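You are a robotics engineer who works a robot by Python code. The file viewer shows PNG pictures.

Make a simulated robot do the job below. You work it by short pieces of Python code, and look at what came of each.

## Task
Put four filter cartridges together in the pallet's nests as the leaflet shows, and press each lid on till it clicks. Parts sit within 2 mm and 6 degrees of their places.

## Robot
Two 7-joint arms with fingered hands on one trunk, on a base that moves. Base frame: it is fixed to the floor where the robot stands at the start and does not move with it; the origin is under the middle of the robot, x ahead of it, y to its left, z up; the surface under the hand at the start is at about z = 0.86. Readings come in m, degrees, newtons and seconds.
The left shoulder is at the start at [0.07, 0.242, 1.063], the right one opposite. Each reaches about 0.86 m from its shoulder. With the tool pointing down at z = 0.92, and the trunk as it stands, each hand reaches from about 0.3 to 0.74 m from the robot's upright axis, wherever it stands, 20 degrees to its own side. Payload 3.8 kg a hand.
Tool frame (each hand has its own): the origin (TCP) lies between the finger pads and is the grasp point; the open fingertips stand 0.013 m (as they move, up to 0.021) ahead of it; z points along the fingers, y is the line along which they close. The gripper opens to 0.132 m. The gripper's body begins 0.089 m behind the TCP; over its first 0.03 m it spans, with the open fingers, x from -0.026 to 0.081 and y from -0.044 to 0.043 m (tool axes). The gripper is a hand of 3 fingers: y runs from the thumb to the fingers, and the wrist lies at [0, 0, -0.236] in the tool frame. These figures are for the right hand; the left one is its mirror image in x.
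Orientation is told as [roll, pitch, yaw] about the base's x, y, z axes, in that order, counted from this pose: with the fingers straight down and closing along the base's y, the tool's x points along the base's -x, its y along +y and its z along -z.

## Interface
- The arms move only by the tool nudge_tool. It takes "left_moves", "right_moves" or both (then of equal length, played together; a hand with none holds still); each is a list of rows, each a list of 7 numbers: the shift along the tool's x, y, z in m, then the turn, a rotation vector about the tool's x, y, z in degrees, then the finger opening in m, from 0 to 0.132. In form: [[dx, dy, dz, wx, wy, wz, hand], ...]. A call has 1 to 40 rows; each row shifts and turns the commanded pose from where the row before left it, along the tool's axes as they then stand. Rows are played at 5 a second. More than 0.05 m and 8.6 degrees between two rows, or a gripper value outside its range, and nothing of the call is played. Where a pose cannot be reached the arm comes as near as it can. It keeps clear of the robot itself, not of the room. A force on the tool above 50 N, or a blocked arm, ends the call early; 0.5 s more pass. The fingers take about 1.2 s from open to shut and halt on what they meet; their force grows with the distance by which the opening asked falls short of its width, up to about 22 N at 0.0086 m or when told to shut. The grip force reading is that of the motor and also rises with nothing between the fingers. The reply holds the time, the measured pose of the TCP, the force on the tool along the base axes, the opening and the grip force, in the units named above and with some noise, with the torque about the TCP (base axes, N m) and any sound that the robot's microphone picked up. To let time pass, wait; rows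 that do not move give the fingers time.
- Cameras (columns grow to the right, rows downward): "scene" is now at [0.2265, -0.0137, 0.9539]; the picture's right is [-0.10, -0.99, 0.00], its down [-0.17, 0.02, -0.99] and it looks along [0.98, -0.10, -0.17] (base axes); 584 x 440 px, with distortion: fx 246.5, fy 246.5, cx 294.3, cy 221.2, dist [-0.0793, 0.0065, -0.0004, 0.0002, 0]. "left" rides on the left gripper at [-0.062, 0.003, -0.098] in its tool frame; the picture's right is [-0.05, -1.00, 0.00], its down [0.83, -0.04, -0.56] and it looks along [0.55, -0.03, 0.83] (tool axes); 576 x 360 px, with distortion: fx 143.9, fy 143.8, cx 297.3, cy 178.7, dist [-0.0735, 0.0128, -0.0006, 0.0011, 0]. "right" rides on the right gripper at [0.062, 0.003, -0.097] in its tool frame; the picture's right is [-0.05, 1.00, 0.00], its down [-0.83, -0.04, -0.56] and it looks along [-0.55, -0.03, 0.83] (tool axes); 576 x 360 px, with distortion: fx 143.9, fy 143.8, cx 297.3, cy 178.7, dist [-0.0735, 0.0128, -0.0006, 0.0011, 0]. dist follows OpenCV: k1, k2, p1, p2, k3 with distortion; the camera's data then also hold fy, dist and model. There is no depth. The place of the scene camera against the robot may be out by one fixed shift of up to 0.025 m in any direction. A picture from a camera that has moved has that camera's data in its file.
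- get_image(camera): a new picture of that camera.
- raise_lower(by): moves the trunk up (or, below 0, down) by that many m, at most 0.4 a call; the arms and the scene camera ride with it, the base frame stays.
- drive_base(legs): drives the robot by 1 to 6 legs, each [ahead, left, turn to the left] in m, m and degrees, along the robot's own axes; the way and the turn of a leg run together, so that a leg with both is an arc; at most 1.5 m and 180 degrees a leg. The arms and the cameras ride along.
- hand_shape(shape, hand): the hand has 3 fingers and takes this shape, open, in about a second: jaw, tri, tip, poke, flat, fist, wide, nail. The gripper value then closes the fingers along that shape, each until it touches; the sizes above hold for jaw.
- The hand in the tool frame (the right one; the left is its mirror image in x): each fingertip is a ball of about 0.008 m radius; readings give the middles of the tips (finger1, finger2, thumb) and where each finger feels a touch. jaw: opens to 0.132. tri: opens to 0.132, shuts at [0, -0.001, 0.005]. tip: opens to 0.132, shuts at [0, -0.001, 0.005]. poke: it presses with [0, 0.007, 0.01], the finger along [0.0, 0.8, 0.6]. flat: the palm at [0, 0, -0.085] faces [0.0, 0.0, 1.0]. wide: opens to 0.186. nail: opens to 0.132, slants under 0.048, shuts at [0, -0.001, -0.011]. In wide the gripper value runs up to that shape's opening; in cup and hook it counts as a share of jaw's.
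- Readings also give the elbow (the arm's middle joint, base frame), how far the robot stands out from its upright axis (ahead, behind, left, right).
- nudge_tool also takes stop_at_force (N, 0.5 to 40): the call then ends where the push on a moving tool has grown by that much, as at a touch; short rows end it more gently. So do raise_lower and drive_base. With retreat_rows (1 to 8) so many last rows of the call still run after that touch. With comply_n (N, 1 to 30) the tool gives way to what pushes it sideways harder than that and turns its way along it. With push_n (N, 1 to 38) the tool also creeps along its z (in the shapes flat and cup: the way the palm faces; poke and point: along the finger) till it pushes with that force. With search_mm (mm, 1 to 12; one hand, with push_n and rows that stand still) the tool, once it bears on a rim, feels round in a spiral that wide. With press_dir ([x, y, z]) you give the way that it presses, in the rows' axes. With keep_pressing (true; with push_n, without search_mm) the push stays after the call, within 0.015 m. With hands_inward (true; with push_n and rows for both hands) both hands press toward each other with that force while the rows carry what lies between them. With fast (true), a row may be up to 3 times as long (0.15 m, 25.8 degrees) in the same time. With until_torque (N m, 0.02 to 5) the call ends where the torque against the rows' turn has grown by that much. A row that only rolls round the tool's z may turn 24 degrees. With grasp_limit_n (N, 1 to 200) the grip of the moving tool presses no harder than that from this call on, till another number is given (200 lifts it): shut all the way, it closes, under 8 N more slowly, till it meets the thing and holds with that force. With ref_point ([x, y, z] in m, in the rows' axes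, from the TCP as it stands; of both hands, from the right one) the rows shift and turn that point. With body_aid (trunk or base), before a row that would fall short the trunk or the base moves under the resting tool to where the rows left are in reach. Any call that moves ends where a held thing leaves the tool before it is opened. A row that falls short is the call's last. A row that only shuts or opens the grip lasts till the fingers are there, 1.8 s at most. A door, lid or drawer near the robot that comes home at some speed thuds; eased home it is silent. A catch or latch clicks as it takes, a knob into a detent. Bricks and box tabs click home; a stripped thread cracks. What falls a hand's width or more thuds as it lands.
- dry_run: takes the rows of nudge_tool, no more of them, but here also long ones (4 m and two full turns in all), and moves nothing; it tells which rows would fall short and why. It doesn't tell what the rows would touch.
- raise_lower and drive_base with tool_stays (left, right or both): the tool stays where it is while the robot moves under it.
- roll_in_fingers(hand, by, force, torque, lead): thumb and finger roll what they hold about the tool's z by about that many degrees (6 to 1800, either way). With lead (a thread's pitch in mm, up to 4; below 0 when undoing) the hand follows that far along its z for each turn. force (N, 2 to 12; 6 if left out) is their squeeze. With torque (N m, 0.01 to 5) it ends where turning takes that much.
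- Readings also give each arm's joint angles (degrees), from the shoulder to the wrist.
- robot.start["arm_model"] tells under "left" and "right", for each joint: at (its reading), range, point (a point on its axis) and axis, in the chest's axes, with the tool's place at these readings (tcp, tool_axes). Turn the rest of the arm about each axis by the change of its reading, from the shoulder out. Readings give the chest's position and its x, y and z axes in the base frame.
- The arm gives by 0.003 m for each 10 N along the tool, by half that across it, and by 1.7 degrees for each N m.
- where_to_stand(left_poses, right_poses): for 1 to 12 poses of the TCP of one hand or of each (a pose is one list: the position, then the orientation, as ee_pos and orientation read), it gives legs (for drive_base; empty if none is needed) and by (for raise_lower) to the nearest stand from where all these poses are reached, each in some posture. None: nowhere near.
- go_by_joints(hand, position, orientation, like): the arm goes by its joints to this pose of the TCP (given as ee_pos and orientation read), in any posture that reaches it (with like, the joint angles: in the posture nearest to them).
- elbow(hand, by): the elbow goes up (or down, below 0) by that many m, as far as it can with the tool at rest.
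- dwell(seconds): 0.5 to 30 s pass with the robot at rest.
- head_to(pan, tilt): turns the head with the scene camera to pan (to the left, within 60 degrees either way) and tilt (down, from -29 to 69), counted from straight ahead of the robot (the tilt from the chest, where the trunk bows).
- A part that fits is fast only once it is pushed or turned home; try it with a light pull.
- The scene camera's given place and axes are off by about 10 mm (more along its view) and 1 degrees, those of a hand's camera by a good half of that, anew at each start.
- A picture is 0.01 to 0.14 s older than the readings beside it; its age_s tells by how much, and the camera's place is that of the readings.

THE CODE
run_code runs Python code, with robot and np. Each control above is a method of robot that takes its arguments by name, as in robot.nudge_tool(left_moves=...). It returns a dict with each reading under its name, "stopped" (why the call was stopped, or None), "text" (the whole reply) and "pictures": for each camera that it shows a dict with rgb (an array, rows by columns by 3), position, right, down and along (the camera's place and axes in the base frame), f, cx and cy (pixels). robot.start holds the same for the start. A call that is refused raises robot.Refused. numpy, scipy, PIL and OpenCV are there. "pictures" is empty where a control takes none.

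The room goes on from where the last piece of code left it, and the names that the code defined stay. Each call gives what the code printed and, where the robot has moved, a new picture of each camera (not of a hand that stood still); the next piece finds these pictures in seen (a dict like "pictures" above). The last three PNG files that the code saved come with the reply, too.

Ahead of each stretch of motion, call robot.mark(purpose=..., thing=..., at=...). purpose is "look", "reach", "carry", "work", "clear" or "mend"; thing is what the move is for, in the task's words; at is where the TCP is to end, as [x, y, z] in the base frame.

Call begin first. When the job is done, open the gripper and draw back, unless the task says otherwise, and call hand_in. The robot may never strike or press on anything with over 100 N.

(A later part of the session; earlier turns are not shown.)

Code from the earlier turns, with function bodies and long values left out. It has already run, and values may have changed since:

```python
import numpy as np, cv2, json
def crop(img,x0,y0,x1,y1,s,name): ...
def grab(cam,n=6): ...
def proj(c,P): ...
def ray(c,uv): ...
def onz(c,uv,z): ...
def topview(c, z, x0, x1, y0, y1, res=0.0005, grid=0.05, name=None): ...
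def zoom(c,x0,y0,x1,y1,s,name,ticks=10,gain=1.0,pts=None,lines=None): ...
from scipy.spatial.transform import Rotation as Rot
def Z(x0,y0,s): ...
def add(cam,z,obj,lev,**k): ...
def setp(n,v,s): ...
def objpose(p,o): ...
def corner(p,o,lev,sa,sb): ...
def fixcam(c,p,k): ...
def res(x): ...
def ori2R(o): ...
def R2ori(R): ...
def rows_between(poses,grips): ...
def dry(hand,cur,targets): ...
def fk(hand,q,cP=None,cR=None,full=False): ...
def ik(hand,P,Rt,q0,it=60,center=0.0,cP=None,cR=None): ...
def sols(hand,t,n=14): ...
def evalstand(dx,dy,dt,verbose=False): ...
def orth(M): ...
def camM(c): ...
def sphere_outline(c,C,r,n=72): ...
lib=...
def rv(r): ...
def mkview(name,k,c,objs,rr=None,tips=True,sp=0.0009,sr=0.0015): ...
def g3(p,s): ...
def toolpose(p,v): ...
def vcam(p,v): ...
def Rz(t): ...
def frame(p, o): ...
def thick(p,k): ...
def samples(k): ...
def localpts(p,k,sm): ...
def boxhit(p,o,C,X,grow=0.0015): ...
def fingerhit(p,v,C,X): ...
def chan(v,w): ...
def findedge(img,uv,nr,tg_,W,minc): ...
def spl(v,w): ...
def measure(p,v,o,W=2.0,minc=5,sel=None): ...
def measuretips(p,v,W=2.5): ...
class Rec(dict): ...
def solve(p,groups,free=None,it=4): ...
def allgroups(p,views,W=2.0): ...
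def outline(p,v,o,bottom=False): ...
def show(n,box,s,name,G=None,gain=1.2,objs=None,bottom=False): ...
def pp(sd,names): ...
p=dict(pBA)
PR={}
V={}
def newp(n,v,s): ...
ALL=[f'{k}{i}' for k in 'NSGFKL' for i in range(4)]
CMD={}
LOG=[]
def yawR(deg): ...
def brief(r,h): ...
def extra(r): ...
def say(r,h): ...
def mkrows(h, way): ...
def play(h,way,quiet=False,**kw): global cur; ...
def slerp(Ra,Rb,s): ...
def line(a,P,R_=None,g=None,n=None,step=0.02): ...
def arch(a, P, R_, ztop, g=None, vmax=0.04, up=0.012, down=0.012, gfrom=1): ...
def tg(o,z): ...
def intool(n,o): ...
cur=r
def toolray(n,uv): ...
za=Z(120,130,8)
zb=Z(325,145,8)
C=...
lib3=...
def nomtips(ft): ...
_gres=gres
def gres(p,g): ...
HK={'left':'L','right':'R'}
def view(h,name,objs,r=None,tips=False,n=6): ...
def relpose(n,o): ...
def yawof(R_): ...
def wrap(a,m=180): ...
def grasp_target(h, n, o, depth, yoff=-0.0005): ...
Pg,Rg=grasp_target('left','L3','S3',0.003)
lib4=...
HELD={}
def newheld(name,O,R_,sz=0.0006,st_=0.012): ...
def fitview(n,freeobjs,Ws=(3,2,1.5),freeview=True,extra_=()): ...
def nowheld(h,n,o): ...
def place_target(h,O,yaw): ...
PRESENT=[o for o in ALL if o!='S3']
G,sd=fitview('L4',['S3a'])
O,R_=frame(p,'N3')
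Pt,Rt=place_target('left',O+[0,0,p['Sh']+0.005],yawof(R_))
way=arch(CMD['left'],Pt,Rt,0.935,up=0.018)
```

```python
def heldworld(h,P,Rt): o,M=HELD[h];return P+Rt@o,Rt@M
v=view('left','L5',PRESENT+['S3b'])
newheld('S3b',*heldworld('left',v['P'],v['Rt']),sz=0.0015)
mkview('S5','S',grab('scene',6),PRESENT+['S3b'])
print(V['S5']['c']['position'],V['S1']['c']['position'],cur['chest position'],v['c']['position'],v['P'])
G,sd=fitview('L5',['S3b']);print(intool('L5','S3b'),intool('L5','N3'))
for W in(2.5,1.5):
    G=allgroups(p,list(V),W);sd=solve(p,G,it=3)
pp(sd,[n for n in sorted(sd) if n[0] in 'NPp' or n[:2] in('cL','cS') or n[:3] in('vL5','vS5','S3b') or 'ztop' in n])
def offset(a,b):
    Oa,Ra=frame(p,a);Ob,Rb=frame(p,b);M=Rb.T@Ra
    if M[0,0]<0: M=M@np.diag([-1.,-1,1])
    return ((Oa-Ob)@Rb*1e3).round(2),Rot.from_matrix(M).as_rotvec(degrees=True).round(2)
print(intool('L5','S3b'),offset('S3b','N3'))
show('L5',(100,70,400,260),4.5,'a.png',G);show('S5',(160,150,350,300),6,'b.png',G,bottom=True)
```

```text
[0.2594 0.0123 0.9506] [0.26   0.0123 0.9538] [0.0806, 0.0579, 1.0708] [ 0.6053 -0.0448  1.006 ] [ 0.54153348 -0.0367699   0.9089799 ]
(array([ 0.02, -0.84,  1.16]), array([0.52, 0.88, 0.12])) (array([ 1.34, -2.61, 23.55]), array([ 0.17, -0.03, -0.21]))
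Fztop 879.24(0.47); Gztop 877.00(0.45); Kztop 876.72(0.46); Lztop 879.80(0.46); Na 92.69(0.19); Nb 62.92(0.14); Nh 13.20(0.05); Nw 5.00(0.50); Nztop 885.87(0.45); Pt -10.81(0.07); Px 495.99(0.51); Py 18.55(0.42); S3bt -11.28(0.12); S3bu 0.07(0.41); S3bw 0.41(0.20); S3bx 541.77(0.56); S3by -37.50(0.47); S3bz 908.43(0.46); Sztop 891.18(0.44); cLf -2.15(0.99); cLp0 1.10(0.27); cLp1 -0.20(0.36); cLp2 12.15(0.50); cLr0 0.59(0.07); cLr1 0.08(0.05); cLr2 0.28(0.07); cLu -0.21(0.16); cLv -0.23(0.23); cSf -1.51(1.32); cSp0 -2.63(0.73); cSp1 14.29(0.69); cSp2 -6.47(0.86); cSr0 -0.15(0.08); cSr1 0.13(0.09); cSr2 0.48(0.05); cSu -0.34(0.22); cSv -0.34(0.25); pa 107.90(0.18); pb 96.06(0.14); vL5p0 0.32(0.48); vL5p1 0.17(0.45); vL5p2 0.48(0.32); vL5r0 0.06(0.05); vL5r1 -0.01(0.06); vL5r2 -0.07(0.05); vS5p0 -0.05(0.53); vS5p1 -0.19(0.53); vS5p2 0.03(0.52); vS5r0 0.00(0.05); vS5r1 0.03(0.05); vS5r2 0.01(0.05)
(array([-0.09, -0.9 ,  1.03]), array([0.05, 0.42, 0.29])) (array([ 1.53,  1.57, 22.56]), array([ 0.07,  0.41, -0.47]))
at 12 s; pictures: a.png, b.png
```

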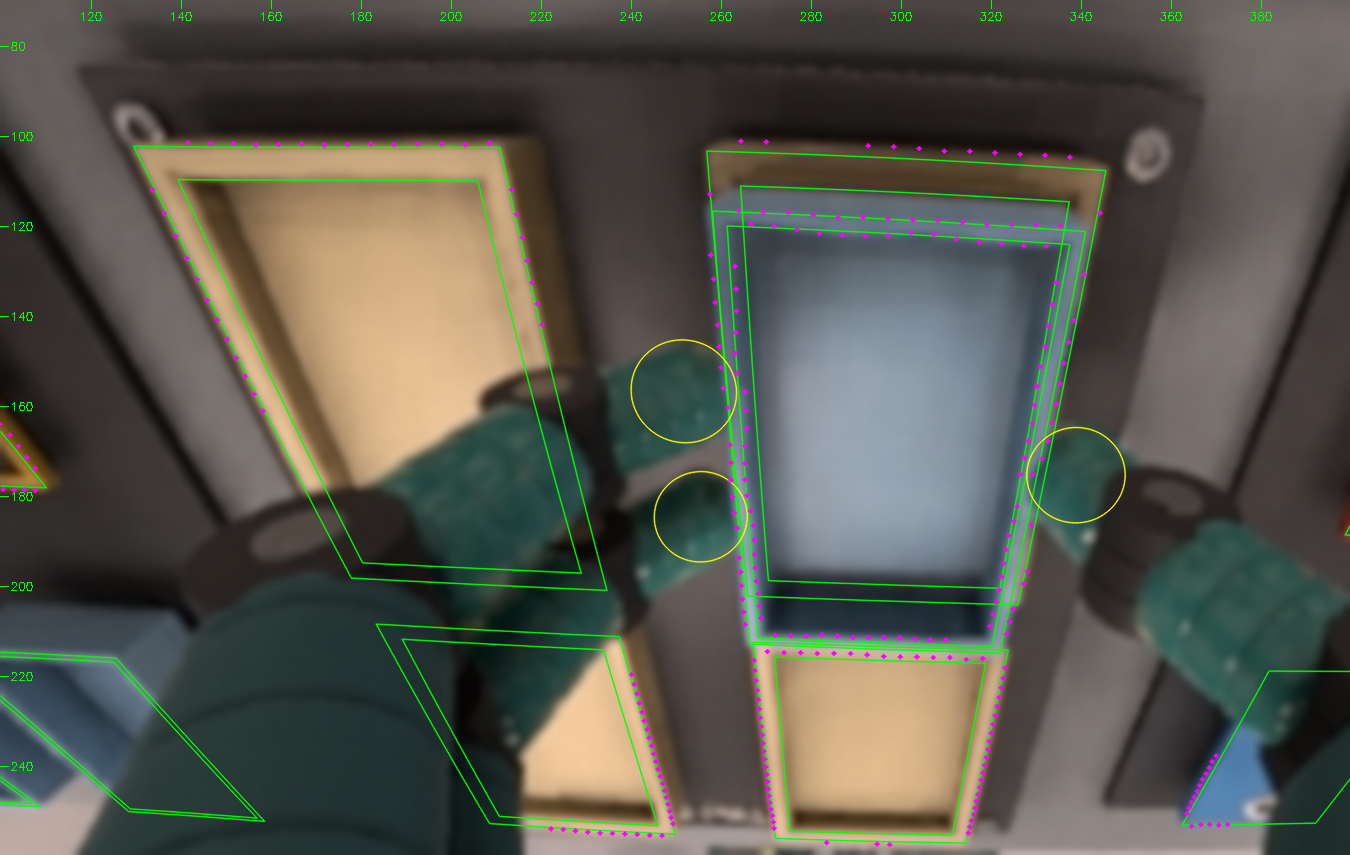

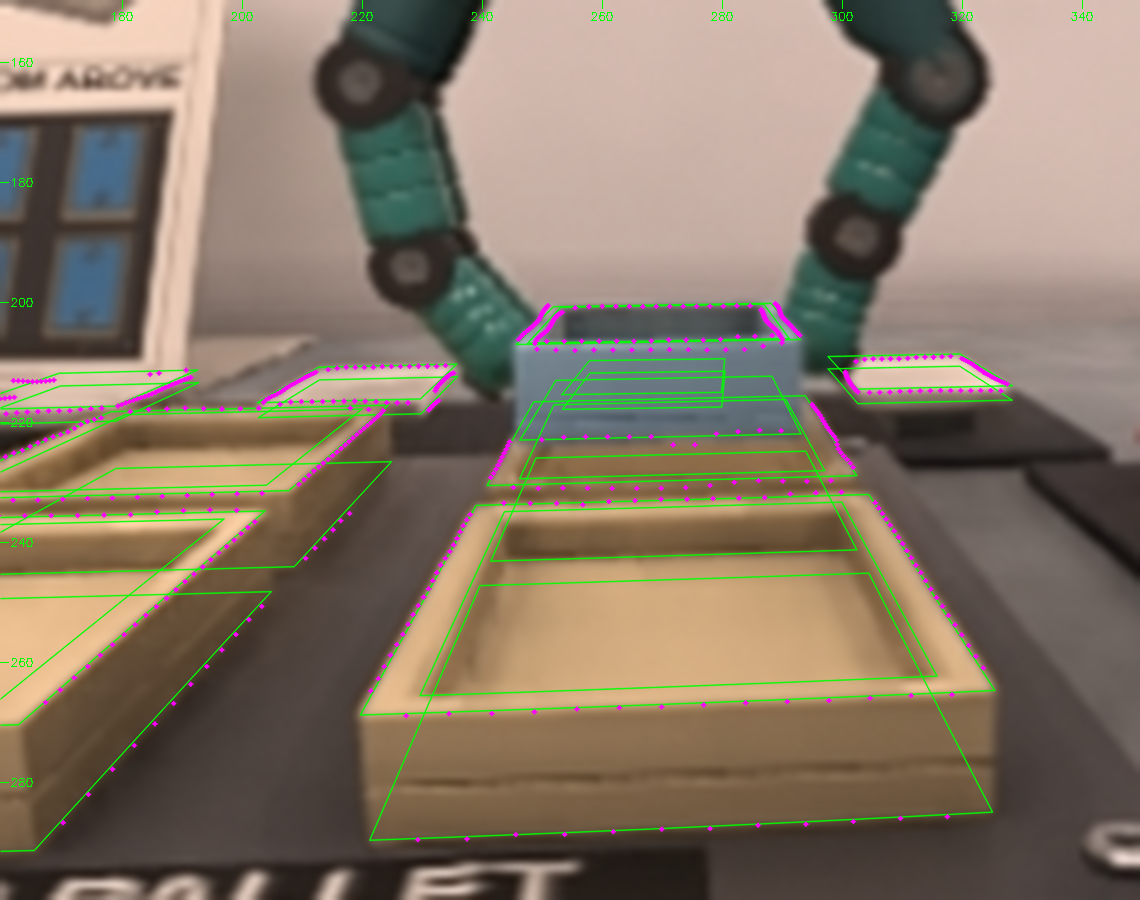

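```python
src=lib[lib.index('def samples'):lib.index('def localpts')].replace("k in 'SK'","k in 'SKN'")
exec(src)
msrc=lib[lib.index('def measure(p'):lib.index('def measuretips')]
msrc=msrc.replace("    sig=np.full(len(sm),1.0)\n","    sig=np.full(len(sm),1.0)\n    if k=='N': keep&=(sm[:,0]==0)|(facing&(wpx>4))\n")
# repulsion of the two edges of a thin bright rim
msrc=msrc.replace("    Xl=localpts(p,k,sm);X=O+Xl@R.T;uv=proj(c,X)\n","    rep=np.zeros(len(sm))\n    if k in 'SNK': rep=np.where(bot,0,((rimpx/2)**4+1.1**4)**0.25-rimpx/2)\n    Xl=localpts(p,k,sm);X=O+Xl@R.T;uv=proj(c,X)+nr*rep[:,None]\n")
msrc=msrc.replace("sm,uv,nr,tg_,sig,tlen=sm[keep]","rep=rep[keep];sm,uv,nr,tg_,sig,tlen=sm[keep]").replace("uv=(uv+nr*off[:,None])[ok]","uv=(uv+nr*(off-rep)[:,None])[ok]")
exec(msrc)
PR['Nw']=(0.0055,0.001);p['Nw']=0.0055;p['Sw']=0.0025
for c in 'SLR':
    for k in 'NSK': p[f'b{c}{k}']=0.15
for W in(2.5,2,1.5):
    G=allgroups(p,list(V),W);sd=solve(p,G,it=2)
pp(sd,[n for n in sorted(sd) if n[0] in 'NPpb' or n[:2] in('cL',) or n[:3] in('vL5','S3b') or 'ztop' in n or len(n)==2])
print(intool('L5','S3b'),offset('S3b','N3'))
show('L5',(115,85,360,190),6,'a.png',G);show('S1',(50,210,340,305),5,'b.png',G)
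```

```text
Fa 72.30(0.94); Fb 42.68(0.45); Fh 3.99(0.10); Fztop 879.64(0.46); Ga 71.76(0.17); Gb 41.90(0.15); Gh 2.48(0.10); Gztop 877.25(0.44); Ka 72.28(0.25); Kb 42.31(0.22); Kh 2.56(0.10); Kw 5.94(0.18); Kztop 876.86(0.46); La 79.14(0.35); Lb 49.38(0.29); Lh 3.29(0.10); Lztop 879.88(0.45); Na 92.82(0.17); Nb 63.11(0.13); Nh 13.20(0.05); Nw 5.64(0.09); Nztop 885.91(0.44); Pt -10.81(0.07); Px 496.23(0.51); Py 18.61(0.41); S3bt -11.30(0.12); S3bu 0.30(0.37); S3bw 0.19(0.18); S3bx 541.88(0.55); S3by -37.54(0.46); S3bz 908.62(0.45); Sa 79.68(0.15); Sb 49.90(0.11); Sh 17.35(0.10); Sw 2.52(0.08); Sztop 891.36(0.44); bLF -0.02(0.25); bLG 0.68(0.06); bLK 0.32(0.08); bLL 0.34(0.07); bLN 0.28(0.03); bLS 0.22(0.04); bRF 0.30(0.07); bRG 0.53(0.06); bRK 0.17(0.06); bRL 0.37(0.06); bRN 0.05(0.04); bRS -0.09(0.06); bSF -0.32(0.05); bSG 0.45(0.04); bSK -0.02(0.04); bSL 0.27(0.06); bSN 0.17(0.04); bSS -0.19(0.05); cLf -3.24(0.96); cLp0 1.09(0.27); cLp1 -0.03(0.36); cLp2 12.24(0.50); cLr0 0.66(0.07); cLr1 0.09(0.05); cLr2 0.28(0.07); cLu -0.21(0.15); cLv -0.14(0.23); pa 107.84(0.17); pb 96.02(0.13); vL5p0 0.29(0.48); vL5p1 0.20(0.45); vL5p2 0.66(0.31); vL5r0 0.08(0.04); vL5r1 -0.04(0.05); vL5r2 -0.10(0.05)
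(array([-0.24, -0.95,  1.01]), array([-0.15,  0.23,  0.27])) (array([ 1.46,  1.41, 22.71]), array([ 0.3 ,  0.19, -0.5 ]))
at 12 s; pictures: a.png, b.png
```

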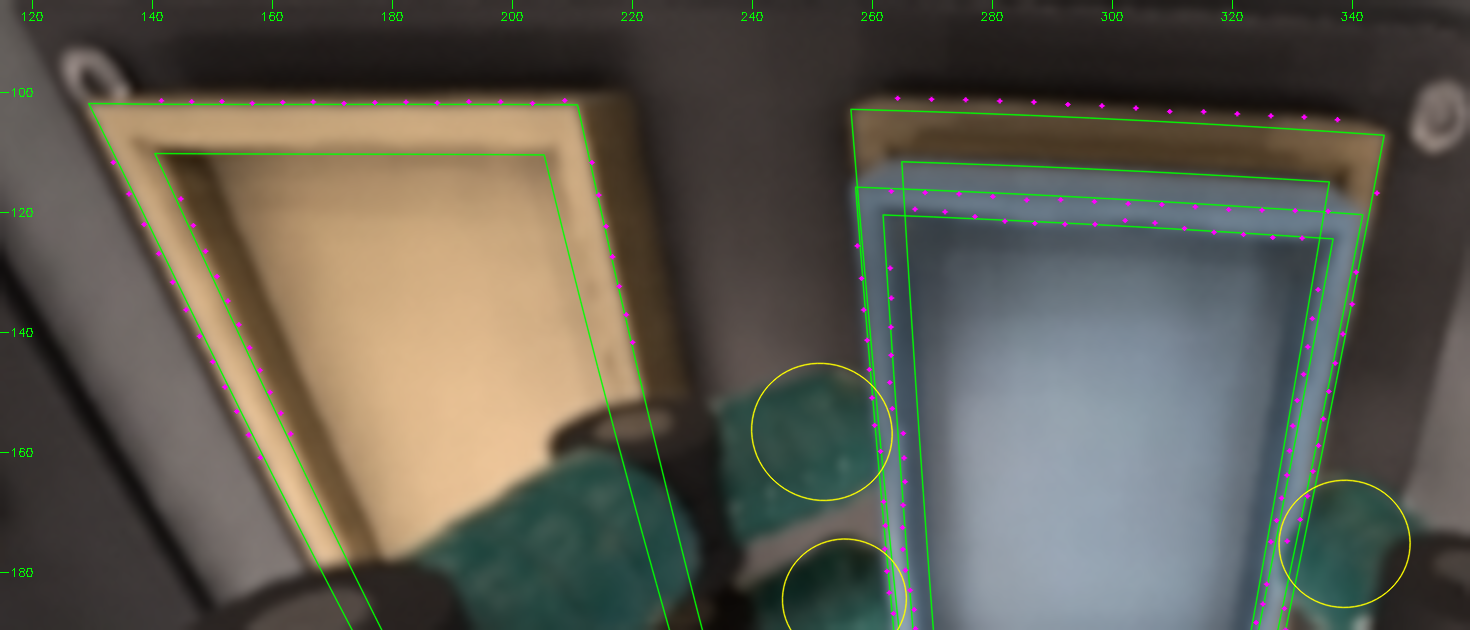

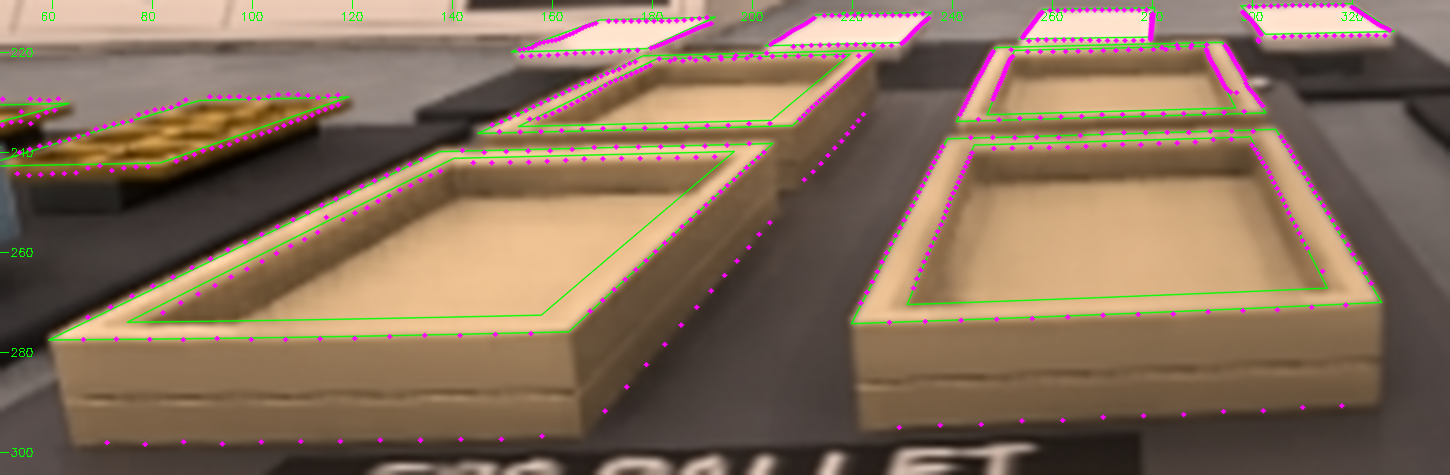

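```python
def corrected(h,held,tgt,height,dz=None):
    # commanded pose that puts the held part's top face `height` over the target's top face, centred and square
    Oa,Ra=frame(p,held);Ob,Rb=frame(p,tgt);Pc,Rc,g=CMD[h]
    dyaw=wrap(yawof(Rb)-yawof(Ra));D=Rz(np.radians(dyaw))
    return Ob+[0,0,height]+D@(Pc-Oa),D@Rc
Pn,Rn=corrected('left','S3b','N3',0.0126);print(Pn-CMD['left'][0])
robot.mark(purpose='carry',thing='first shell into the far right nest',at=Pn.tolist())
way=[(Pn+[0,0,0.008],Rn,0.0),(Pn+[0,0,0.004],Rn,0.0),(Pn,Rn,0.0)]
r=play('left',way,stop_at_force=4)
```

```text
[-0.00169846 -0.00112292 -0.01011143]
STOPPED stopped in row 3 (left hand): the force on the tool changed by as much as was asked; the commanded pose now lies on the row's line, as far along as the tool got
{'t': 12.9, 'stop': "stopped in row 3 (left hand): the force on the tool changed by as much as was asked; the commanded pose now lies on the row's line, as far along as the tool got", 'pos': [0.539, -0.0387, 0.899], 'ori': [0.2, 0.1, -10.5], 'F': [0.2, 0.0, -0.2], 'w': 0.0455, 'ff': 8.5, 'tips': [[-0.0121, 0.0318, 0.0051], [0.0123, 0.0306, 0.0052], [-0.0007, -0.0328, 0.0035]], 'q': [114.9, 35.6, -66.2, 86.4, -88.8, 98.5, -14.3]} err mm [0. 0. 0.] ['left_touch: [[-0.0111, 0.0247, 0.0059], [0.0122, 0.0246, 0.0057], [0.0, -0.0249, 0.0039]]', "left joints allow a turn about the tool's z of: [150.0, -180.0]", "stopped in row 3 (left hand): the force on the tool changed by as much as was asked; the commanded pose now lies on the row's line, as far along as the tool got"]
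at 13 s; pictures: scene, left
```

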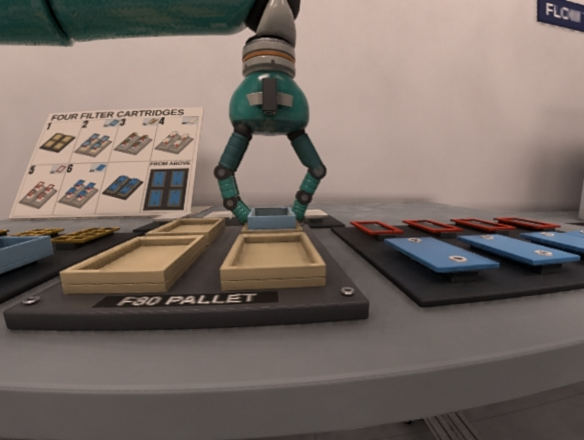

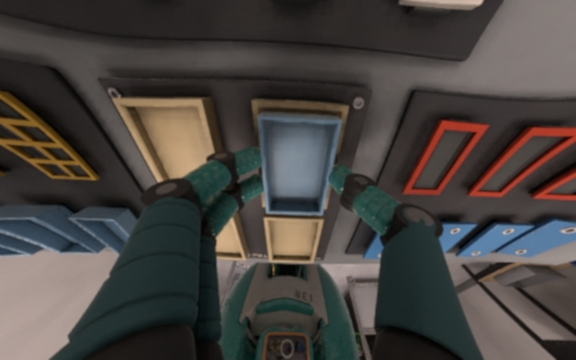

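```python
v=view('left','L6',PRESENT+['S3c'])
newheld('S3c',*heldworld('left',v['P'],v['Rt']),sz=0.002,st_=0.03)
mkview('S6','S',grab('scene',6),PRESENT+['S3c'])
def fitviews(ns,freeobjs,Ws=(3,2,1.5)):
    fr=lambda s:(s[0]=='v' and s[1:-2] in ns) or s[:-1] in freeobjs
    for W in Ws:
        G=allgroups(p,ns,W);sd=solve(p,G,free=fr,it=3)
    return G,sd
G,sd=fitviews(['L6','S6'],['S3c'])
print(intool('L6','S3c'),offset('S3c','N3'))
zoom(V['L6']['c'],220,85,380,235,6,'a.png',gain=1.6);zoom(V['S6']['c'],215,185,325,250,12,'b.png',gain=1.4)
```

```text
(array([-0.16, -0.96,  1.23]), array([-0.55,  0.03,  0.22])) (array([-7.700e-01, -1.000e-02,  1.327e+01]), array([ 0.72, -0.04,  0.08]))
at 13 s; pictures: a.png, b.png
```

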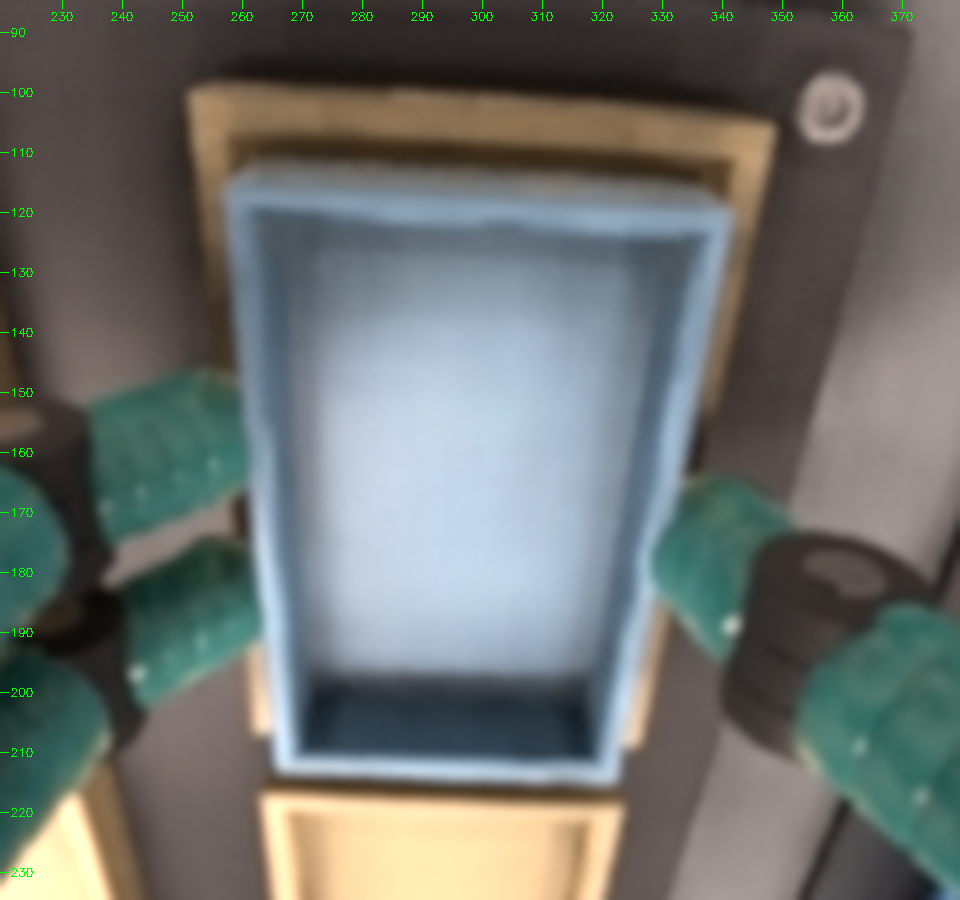

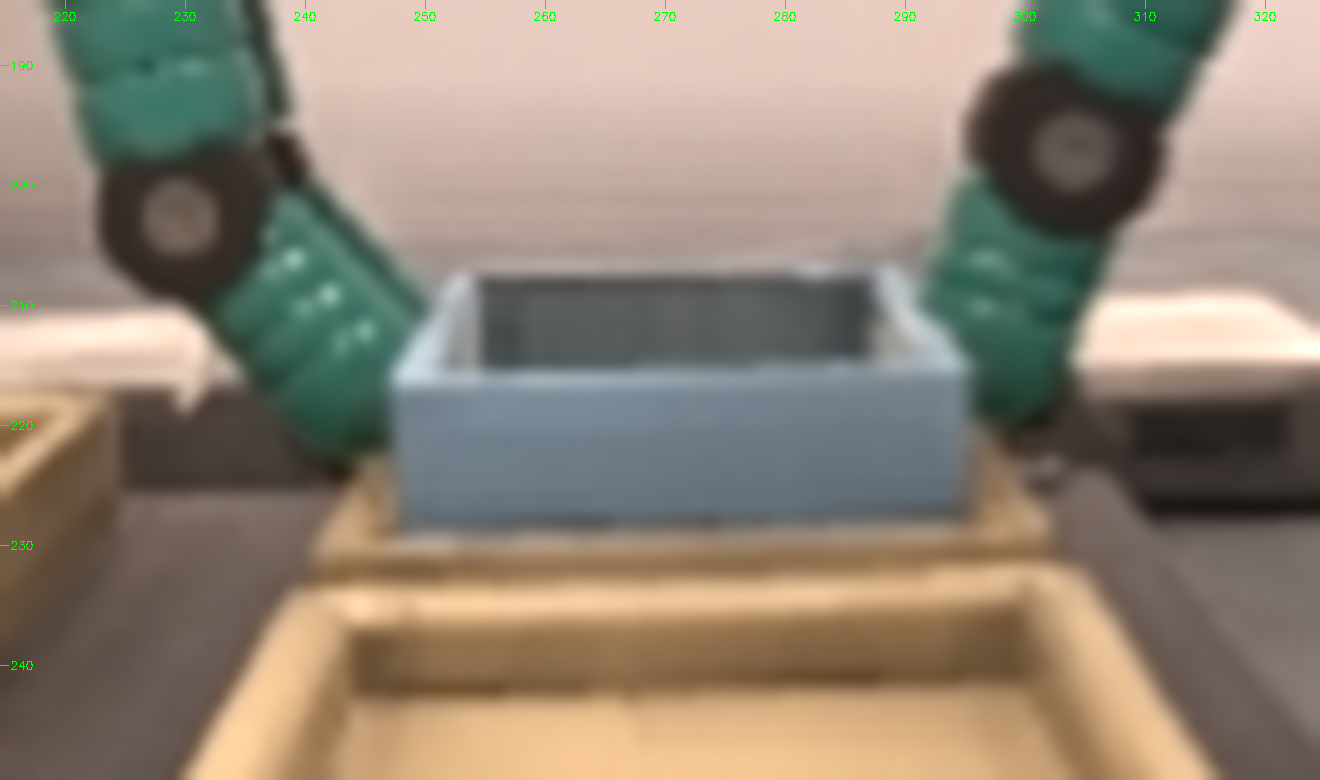

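```python
def nominal_grasp(h,o,depth):
    O,R_=frame(p,o);Rn=yawR(yawof(R_)+(180 if h=='right' else 0))
    return O-[0,0,depth]-Rn@np.array([0,-0.0005,0.0046]),Rn
P,R_,g=CMD['left']
robot.mark(purpose='clear',thing='first shell',at=(P+[0,0,0.02]).tolist())
r=play('left',[(P,R_,0.061)])
Pg,Rg=nominal_grasp('left','S2',0.002)
robot.mark(purpose='reach',thing='second cartridge shell',at=Pg.tolist())
r=play('left',arch(CMD['left'],Pg+[0,0,0.006],Rg,0.935,up=0.016,down=0.016))
O,R_=frame(p,'N3');newheld('SN3',O+[0,0,0.0097],R_,sz=0.001,st_=0.003)
PRESENT=[o for o in PRESENT if o!='S2']+['SN3']
v=view('left','L7',PRESENT+['S2']);mkview('S7','S',grab('scene',6),PRESENT+['S2'])
G,sd=fitviews(['L7','S7'],['SN3']);print(intool('L7','S2'),offset('SN3','N3'))
show('S7',(200,195,340,290),9,'a.png',G)
```

```text
{'t': 14.1, 'stop': None, 'pos': [0.539, -0.0387, 0.899], 'ori': [0.1, 0.1, -10.5], 'F': [-0.2, 0.0, -0.1], 'w': 0.0597, 'ff': 0.0, 'tips': [[-0.012, 0.0384, 0.005], [0.0117, 0.038, 0.0048], [-0.0003, -0.0393, 0.0034]], 'q': [114.8, 35.7, -66.2, 86.4, -88.8, 98.4, -14.3]} err mm [0. 0. 0.] ['left_mean force: [0.02, 0.18, 0.15]', 'right_mean force: [0.09, 0.23, 0.13]', "left joints allow a turn about the tool's z of: [150.0, -180.0]"]
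{'t': 17.7, 'stop': None, 'pos': [0.4983, 0.3632, 0.8999], 'ori': [-0.4, -0.3, -13.6], 'F': [0.2, 0.1, 0.0], 'w': 0.06, 'ff': 0.1, 'tips': [[-0.012, 0.0384, 0.005], [0.0117, 0.038, 0.0048], [-0.0003, -0.0393, 0.0034]], 'q': [88.9, 108.7, -59.0, 123.1, -75.0, 82.8, -54.2]} err mm [-2.4  0.6 -0.1] ["left joints allow a turn about the tool's z of: [110.0, -220.0]"]
(array([-1.16, -0.96,  7.49]), array([-0.39,  0.19,  0.16])) (array([-2.21,  0.17,  9.81]), array([ 0.01, -0.  , -0.1 ]))
at 18 s; pictures: scene, left, a.png
```

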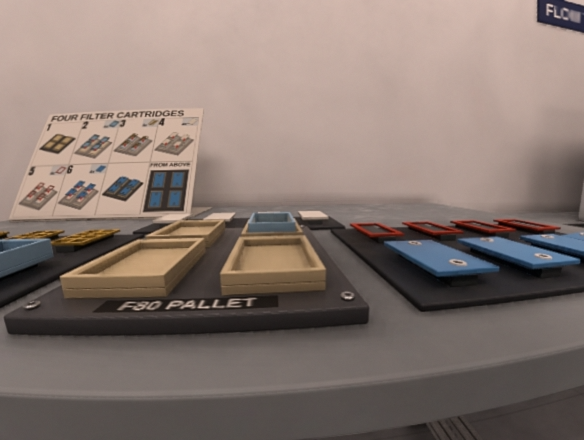

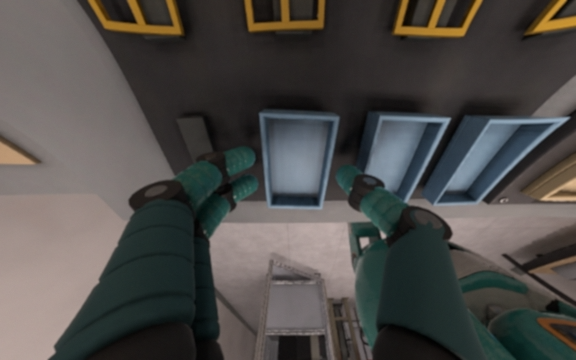

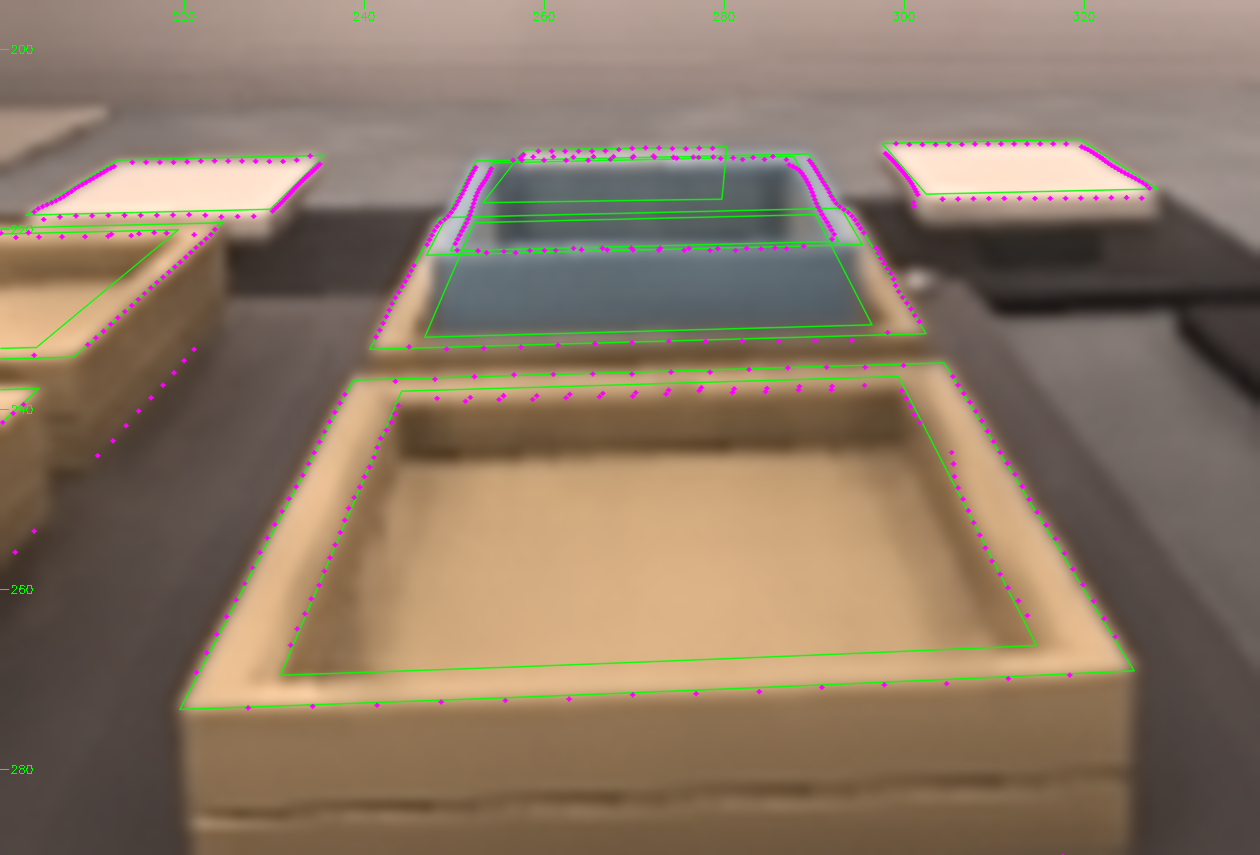

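```python
cnt=[10]
def nv(k):
    cnt[0]+=1;return f'{k}{cnt[0]}'
def grip_and_carry(h,n,o,tgt,depth,force,hover,what,ztop=0.935,box=(200,70,400,240),go=True):
    global PRESENT
    Pg,Rg=grasp_target(h,n,o,depth);g=CMD[h][2]
    robot.mark(purpose='reach',thing=what,at=Pg.tolist())
    r=play(h,[(Pg,Rg,g),(Pg,Rg,g),(Pg,Rg,0.0)],grasp_limit_n=force)
    PRESENT=[x for x in PRESENT if x!=o]
    a=o+'a';newheld(a,*frame(p,o));n2=nv(HK[h]);view(h,n2,PRESENT+[a])
    G,sd=fitviews([n2],[a]);print('in hand',intool(n2,a));nowheld(h,n2,a)
    show(n2,box,5,'a.png',G,objs=[a])
    w=r[h+'_grip_width'];assert abs(w-(p[o[0]+'b']-0.003))<0.004,w
    if go: return carry(h,o,tgt,hover,what,ztop)
def carry(h,o,tgt,hover,what,ztop=0.935):
    O,R_=frame(p,tgt);Pt,Rt=place_target(h,O+[0,0,hover],yawof(R_))
    way=arch(CMD[h],Pt,Rt,ztop,up=0.016);way.append(way[-1])
    robot.mark(purpose='carry',thing=what,at=Pt.tolist())
    r=play(h,way)
    return look_held(h,o,tgt,'b')
def look_held(h,o,tgt,sfx,free=(),sz=0.001):
    b=o+sfx;n=nv(HK[h]);v=view(h,n,PRESENT+[b]);newheld(b,*heldworld(h,v['P'],v['Rt']),sz=sz)
    s=nv('S');mkview(s,'S',grab('scene',5),PRESENT+[b])
    G,sd=fitviews([n,s],[b]+list(free));print(n,s,'in hand',intool(n,b),'to target',offset(b,tgt))
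    show(n,(170,70,420,260),5,'b.png',G)
    u,w=proj(vcam(p,V[s]),frame(p,b)[0]).astype(int);show(s,(max(0,u-90),w-45,min(584,u+90),w+50),7,'c.png',G,objs=[b,tgt])
    return n,s,b
PRESENT.append('S2')
n,s,b=grip_and_carry('left','L7','S2','N2',0.002,8,0.0215,'second shell to the far left nest')
```

```text
{'t': 19.5, 'stop': None, 'pos': [0.4997, 0.3613, 0.8947], 'ori': [-0.4, -0.3, -13.5], 'F': [0.5, 0.3, 0.3], 'w': 0.0469, 'ff': 8.5, 'tips': [[-0.0113, 0.0307, 0.0054], [0.0116, 0.031, 0.0052], [-0.0003, -0.0307, 0.0042]], 'q': [88.6, 108.3, -59.2, 123.2, -75.6, 82.4, -53.8]} err mm [-2.  -0.6 -0.4] ['left_mean force: [-0.19, -0.01, 0.05]', 'left_touch: [[-0.0122, 0.0243, 0.005], [0.0118, 0.0257, 0.0047], [-0.0002, -0.0251, 0.0035]]', 'right_mean force: [-0.34, 0.08, -0.2]', "left joints allow a turn about the tool's z of: [110.0, -220.0]"]
in hand (array([-0.23, -0.6 ,  2.94]), array([-0.73,  0.24,  0.05]))
{'t': 22.6, 'stop': None, 'pos': [0.5574, 0.0575, 0.9122], 'ori': [-0.3, -0.2, -10.8], 'F': [-0.2, 0.5, -0.9], 'w': 0.0459, 'ff': 7.5, 'tips': [[-0.0113, 0.0307, 0.0054], [0.0116, 0.031, 0.0052], [-0.0003, -0.0307, 0.0042]], 'q': [111.0, 51.4, -64.2, 97.7, -85.9, 98.6, -19.1]} err mm [-0.7  1.2  1.9] ['left_touch: [[-0.0118, 0.0253, 0.0051], [0.0123, 0.0249, 0.0044], [-0.0003, -0.025, 0.0042]]', "left joints allow a turn about the tool's z of: [150.0, -190.0]"]
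L12 S13 in hand (array([-0.41, -0.56,  3.13]), array([0.52, 0.57, 0.05])) to target (array([-1.9 ,  0.83, 22.76]), array([-0.64,  0.42, -0.06]))
at 23 s; pictures: scene, left, a.png, b.png, c.png
```

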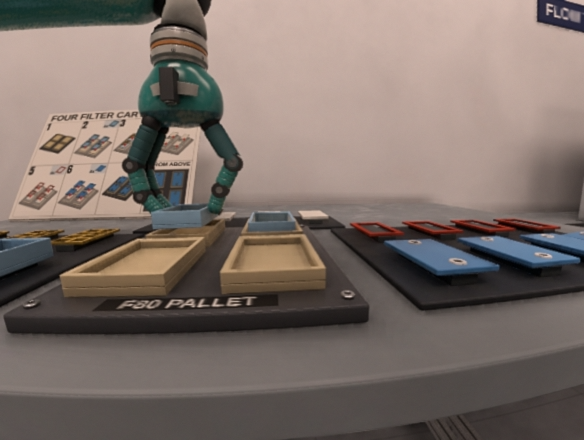

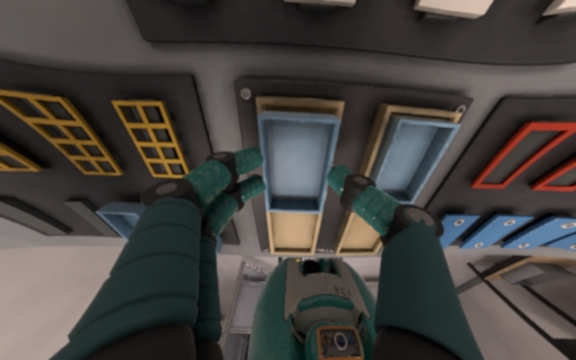

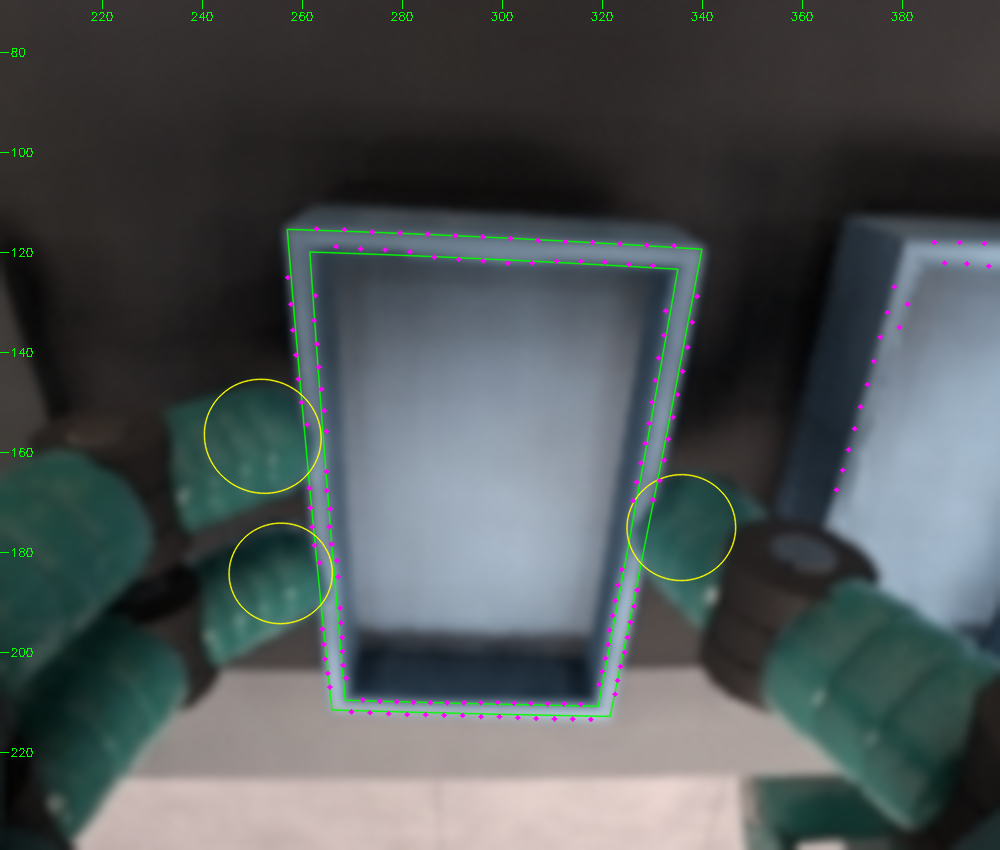

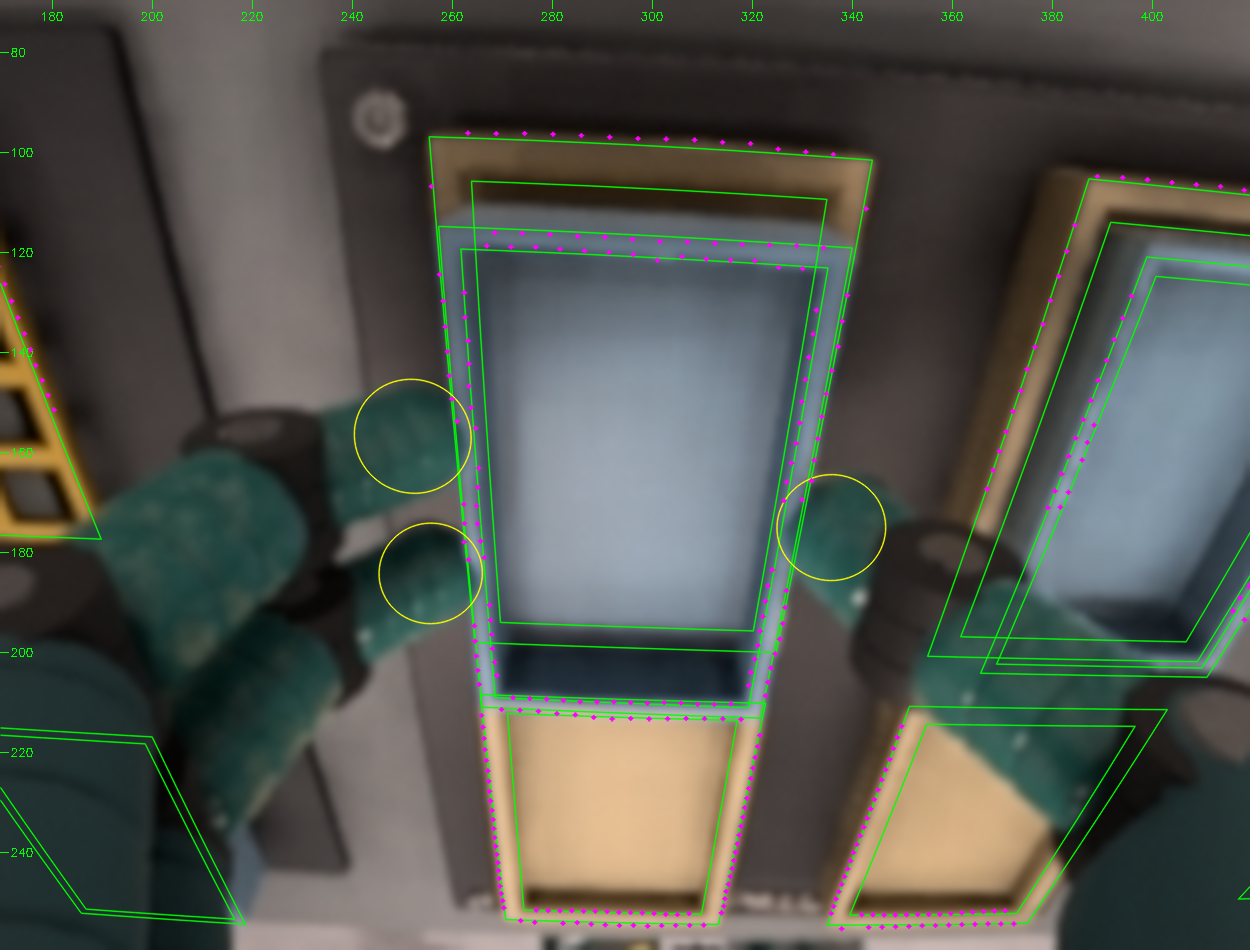

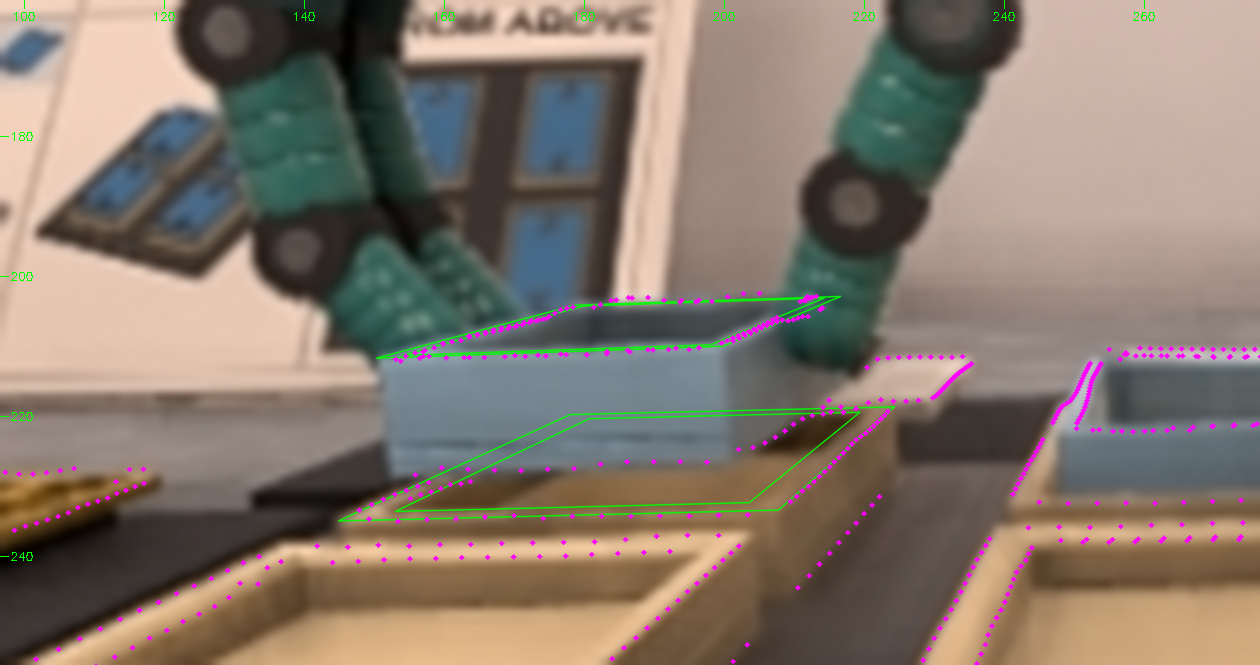

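```python
P,R_,g=CMD['left'];o_=R2ori(R_);CMD['left']=(P,ori2R([-0.25,-0.2,o_[2]]),g)
import re
def play(h,way,quiet=False,**kw):
    global cur
    start=CMD[h]
    r=robot.nudge_tool(**{h+'_moves':mkrows(h,way)},**kw);cur=r;LOG.append({k:v for k,v in r.items() if k!='pictures'})
    CMD[h]=(np.array(way[-1][0]),way[-1][1],way[-1][2])
    if r['stopped']:
        m=re.search(r'row (\d+)',r['stopped']);i=int(m.group(1))-1 if m else len(way)-1
        a=([start]+way)[i];b=way[i];Pm=np.array(r[h+'_ee_pos']);d=b[0]-a[0]
        if "row's line" in r['stopped'] and np.linalg.norm(d)>1e-5:
            s=(Pm-a[0])@d/(d@d);CMD[h]=(a[0]+d*s,slerp(a[1],b[1],np.clip(s,0,1)),b[2])
        else: CMD[h]=(Pm,b[1],b[2])
        print('STOPPED',r['stopped'])
    if not quiet: say(r,h)
    return r
def say(r,h):
    P,R_,g=CMD[h];print('t',r['t'],'pos',r[h+'_ee_pos'],'err',((np.array(r[h+'_ee_pos'])-P)*1e3).round(1),'ori',r[h+'_orientation'],'F',r[h+'_contact_force'],'w',r[h+'_grip_width'],r[h+'_finger_force'],'q',np.round(r[h+'_joint angles']).astype(int).tolist(),[l for l in extra(r) if 'allow a turn' not in l and not l.startswith(('right' if h=='left' else 'left')+'_mean')])
def corrected(h,held,tgt,height):
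    Oa,Ra=frame(p,held);Ob,Rb=frame(p,tgt);Pc,Rc,g=CMD[h]
    dyaw=wrap(yawof(Rb)-yawof(Ra));Rn=yawR(R2ori(Rc)[2]+dyaw);D=Rn@Rc.T
    return Ob+[0,0,height]+D@(Pc-Oa),Rn
def seat_shell(h,b,tgt,height,what):
    Pn,Rn=corrected(h,b,tgt,height);print('shift',((Pn-CMD[h][0])*1e3).round(1))
    robot.mark(purpose='carry',thing=what,at=Pn.tolist())
    r=play(h,[(Pn+[0,0,0.009],Rn,0.0),(Pn+[0,0,0.005],Rn,0.0),(Pn+[0,0,0.002],Rn,0.0),(Pn,Rn,0.0)],stop_at_force=4)
    return r
def release_and_go(h,g,o,depth,what,what2,above=0.006,ztop=0.935,g2=None):
    P,R_,_=CMD[h]
    robot.mark(purpose='clear',thing=what,at=(P+[0,0,0.02]).tolist())
    r=play(h,[(P,R_,g)])
    Pg,Rg=nominal_grasp(h,o,depth)
    robot.mark(purpose='reach',thing=what2,at=Pg.tolist())
    way=arch(CMD[h],Pg+[0,0,above],Rg,ztop,up=0.016,down=0.016,g=g2,gfrom=2);way.append(way[-1])
    return play(h,way)
def placed_shell(nest):
    O,R_=frame(p,nest);newheld('S'+nest,O+[0,0,0.0098],R_,sz=0.0004,st_=0.002);PRESENT.append('S'+nest)
    for s in 'xy': PR['S'+nest+s]=(p['S'+nest+s],0.001)
def look_pick(h,o,free=()):
    n=nv(HK[h]);view(h,n,PRESENT);s=nv('S');mkview(s,'S',grab('scene',5),PRESENT)
    G,sd=fitviews([n,s],list(free)+[o]);print(n,s,o,'in tool',intool(n,o));return n,s
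r=seat_shell('left',b,'N2',0.012,'second shell into the far left nest')
if not r['stopped'] or 'row 4' in r['stopped']:
    release_and_go('left',0.061,'S1',0.002,'second shell','third cartridge shell');placed_shell('N2')
    n,s=look_pick('left','S1',['SN2']);print(offset('SN2','N2'));zoom(V[s]['c'],130,195,340,290,7,'a.png',gain=1.3)
```

```text
shift [  1.7  -1.2 -10.8]
t 23.8 pos [0.5593, 0.0561, 0.9013] err [-0.5  1.   1.7] ori [-0.1, 0.0, -10.5] F [-0.3, -0.7, -0.4] w 0.0459 7.7 q [110, 51, -65, 97, -87, 98, -19] ['left_touch: [[-0.0126, 0.0248, 0.005], [0.0127, 0.0252, 0.0051], [0.0, -0.0251, 0.0042]]']
t 25.0 pos [0.5593, 0.0562, 0.9015] err [-0.5  1.1  1.9] ori [-0.1, 0.0, -10.5] F [-0.2, -0.2, -1.3] w 0.0604 0.0 q [110, 51, -65, 97, -87, 98, -19] ['left_mean force: [0.15, 0.08, -0.03]']
t 28.0 pos [0.4864, 0.2859, 0.9027] err [0.2 0.  2.7] ori [0.0, 0.0, -10.5] F [-0.7, -0.5, -0.8] w 0.0604 0.1 q [94, 97, -56, 128, -77, 89, -34] []
L14 S15 S1 in tool (array([ 0.09, -0.89, 10.8 ]), array([-0.11, -0.1 ,  0.28]))
(array([0.09, 1.31, 9.46]), array([0.03, 0.01, 1.88]))
at 28 s; pictures: scene, left, a.png
```

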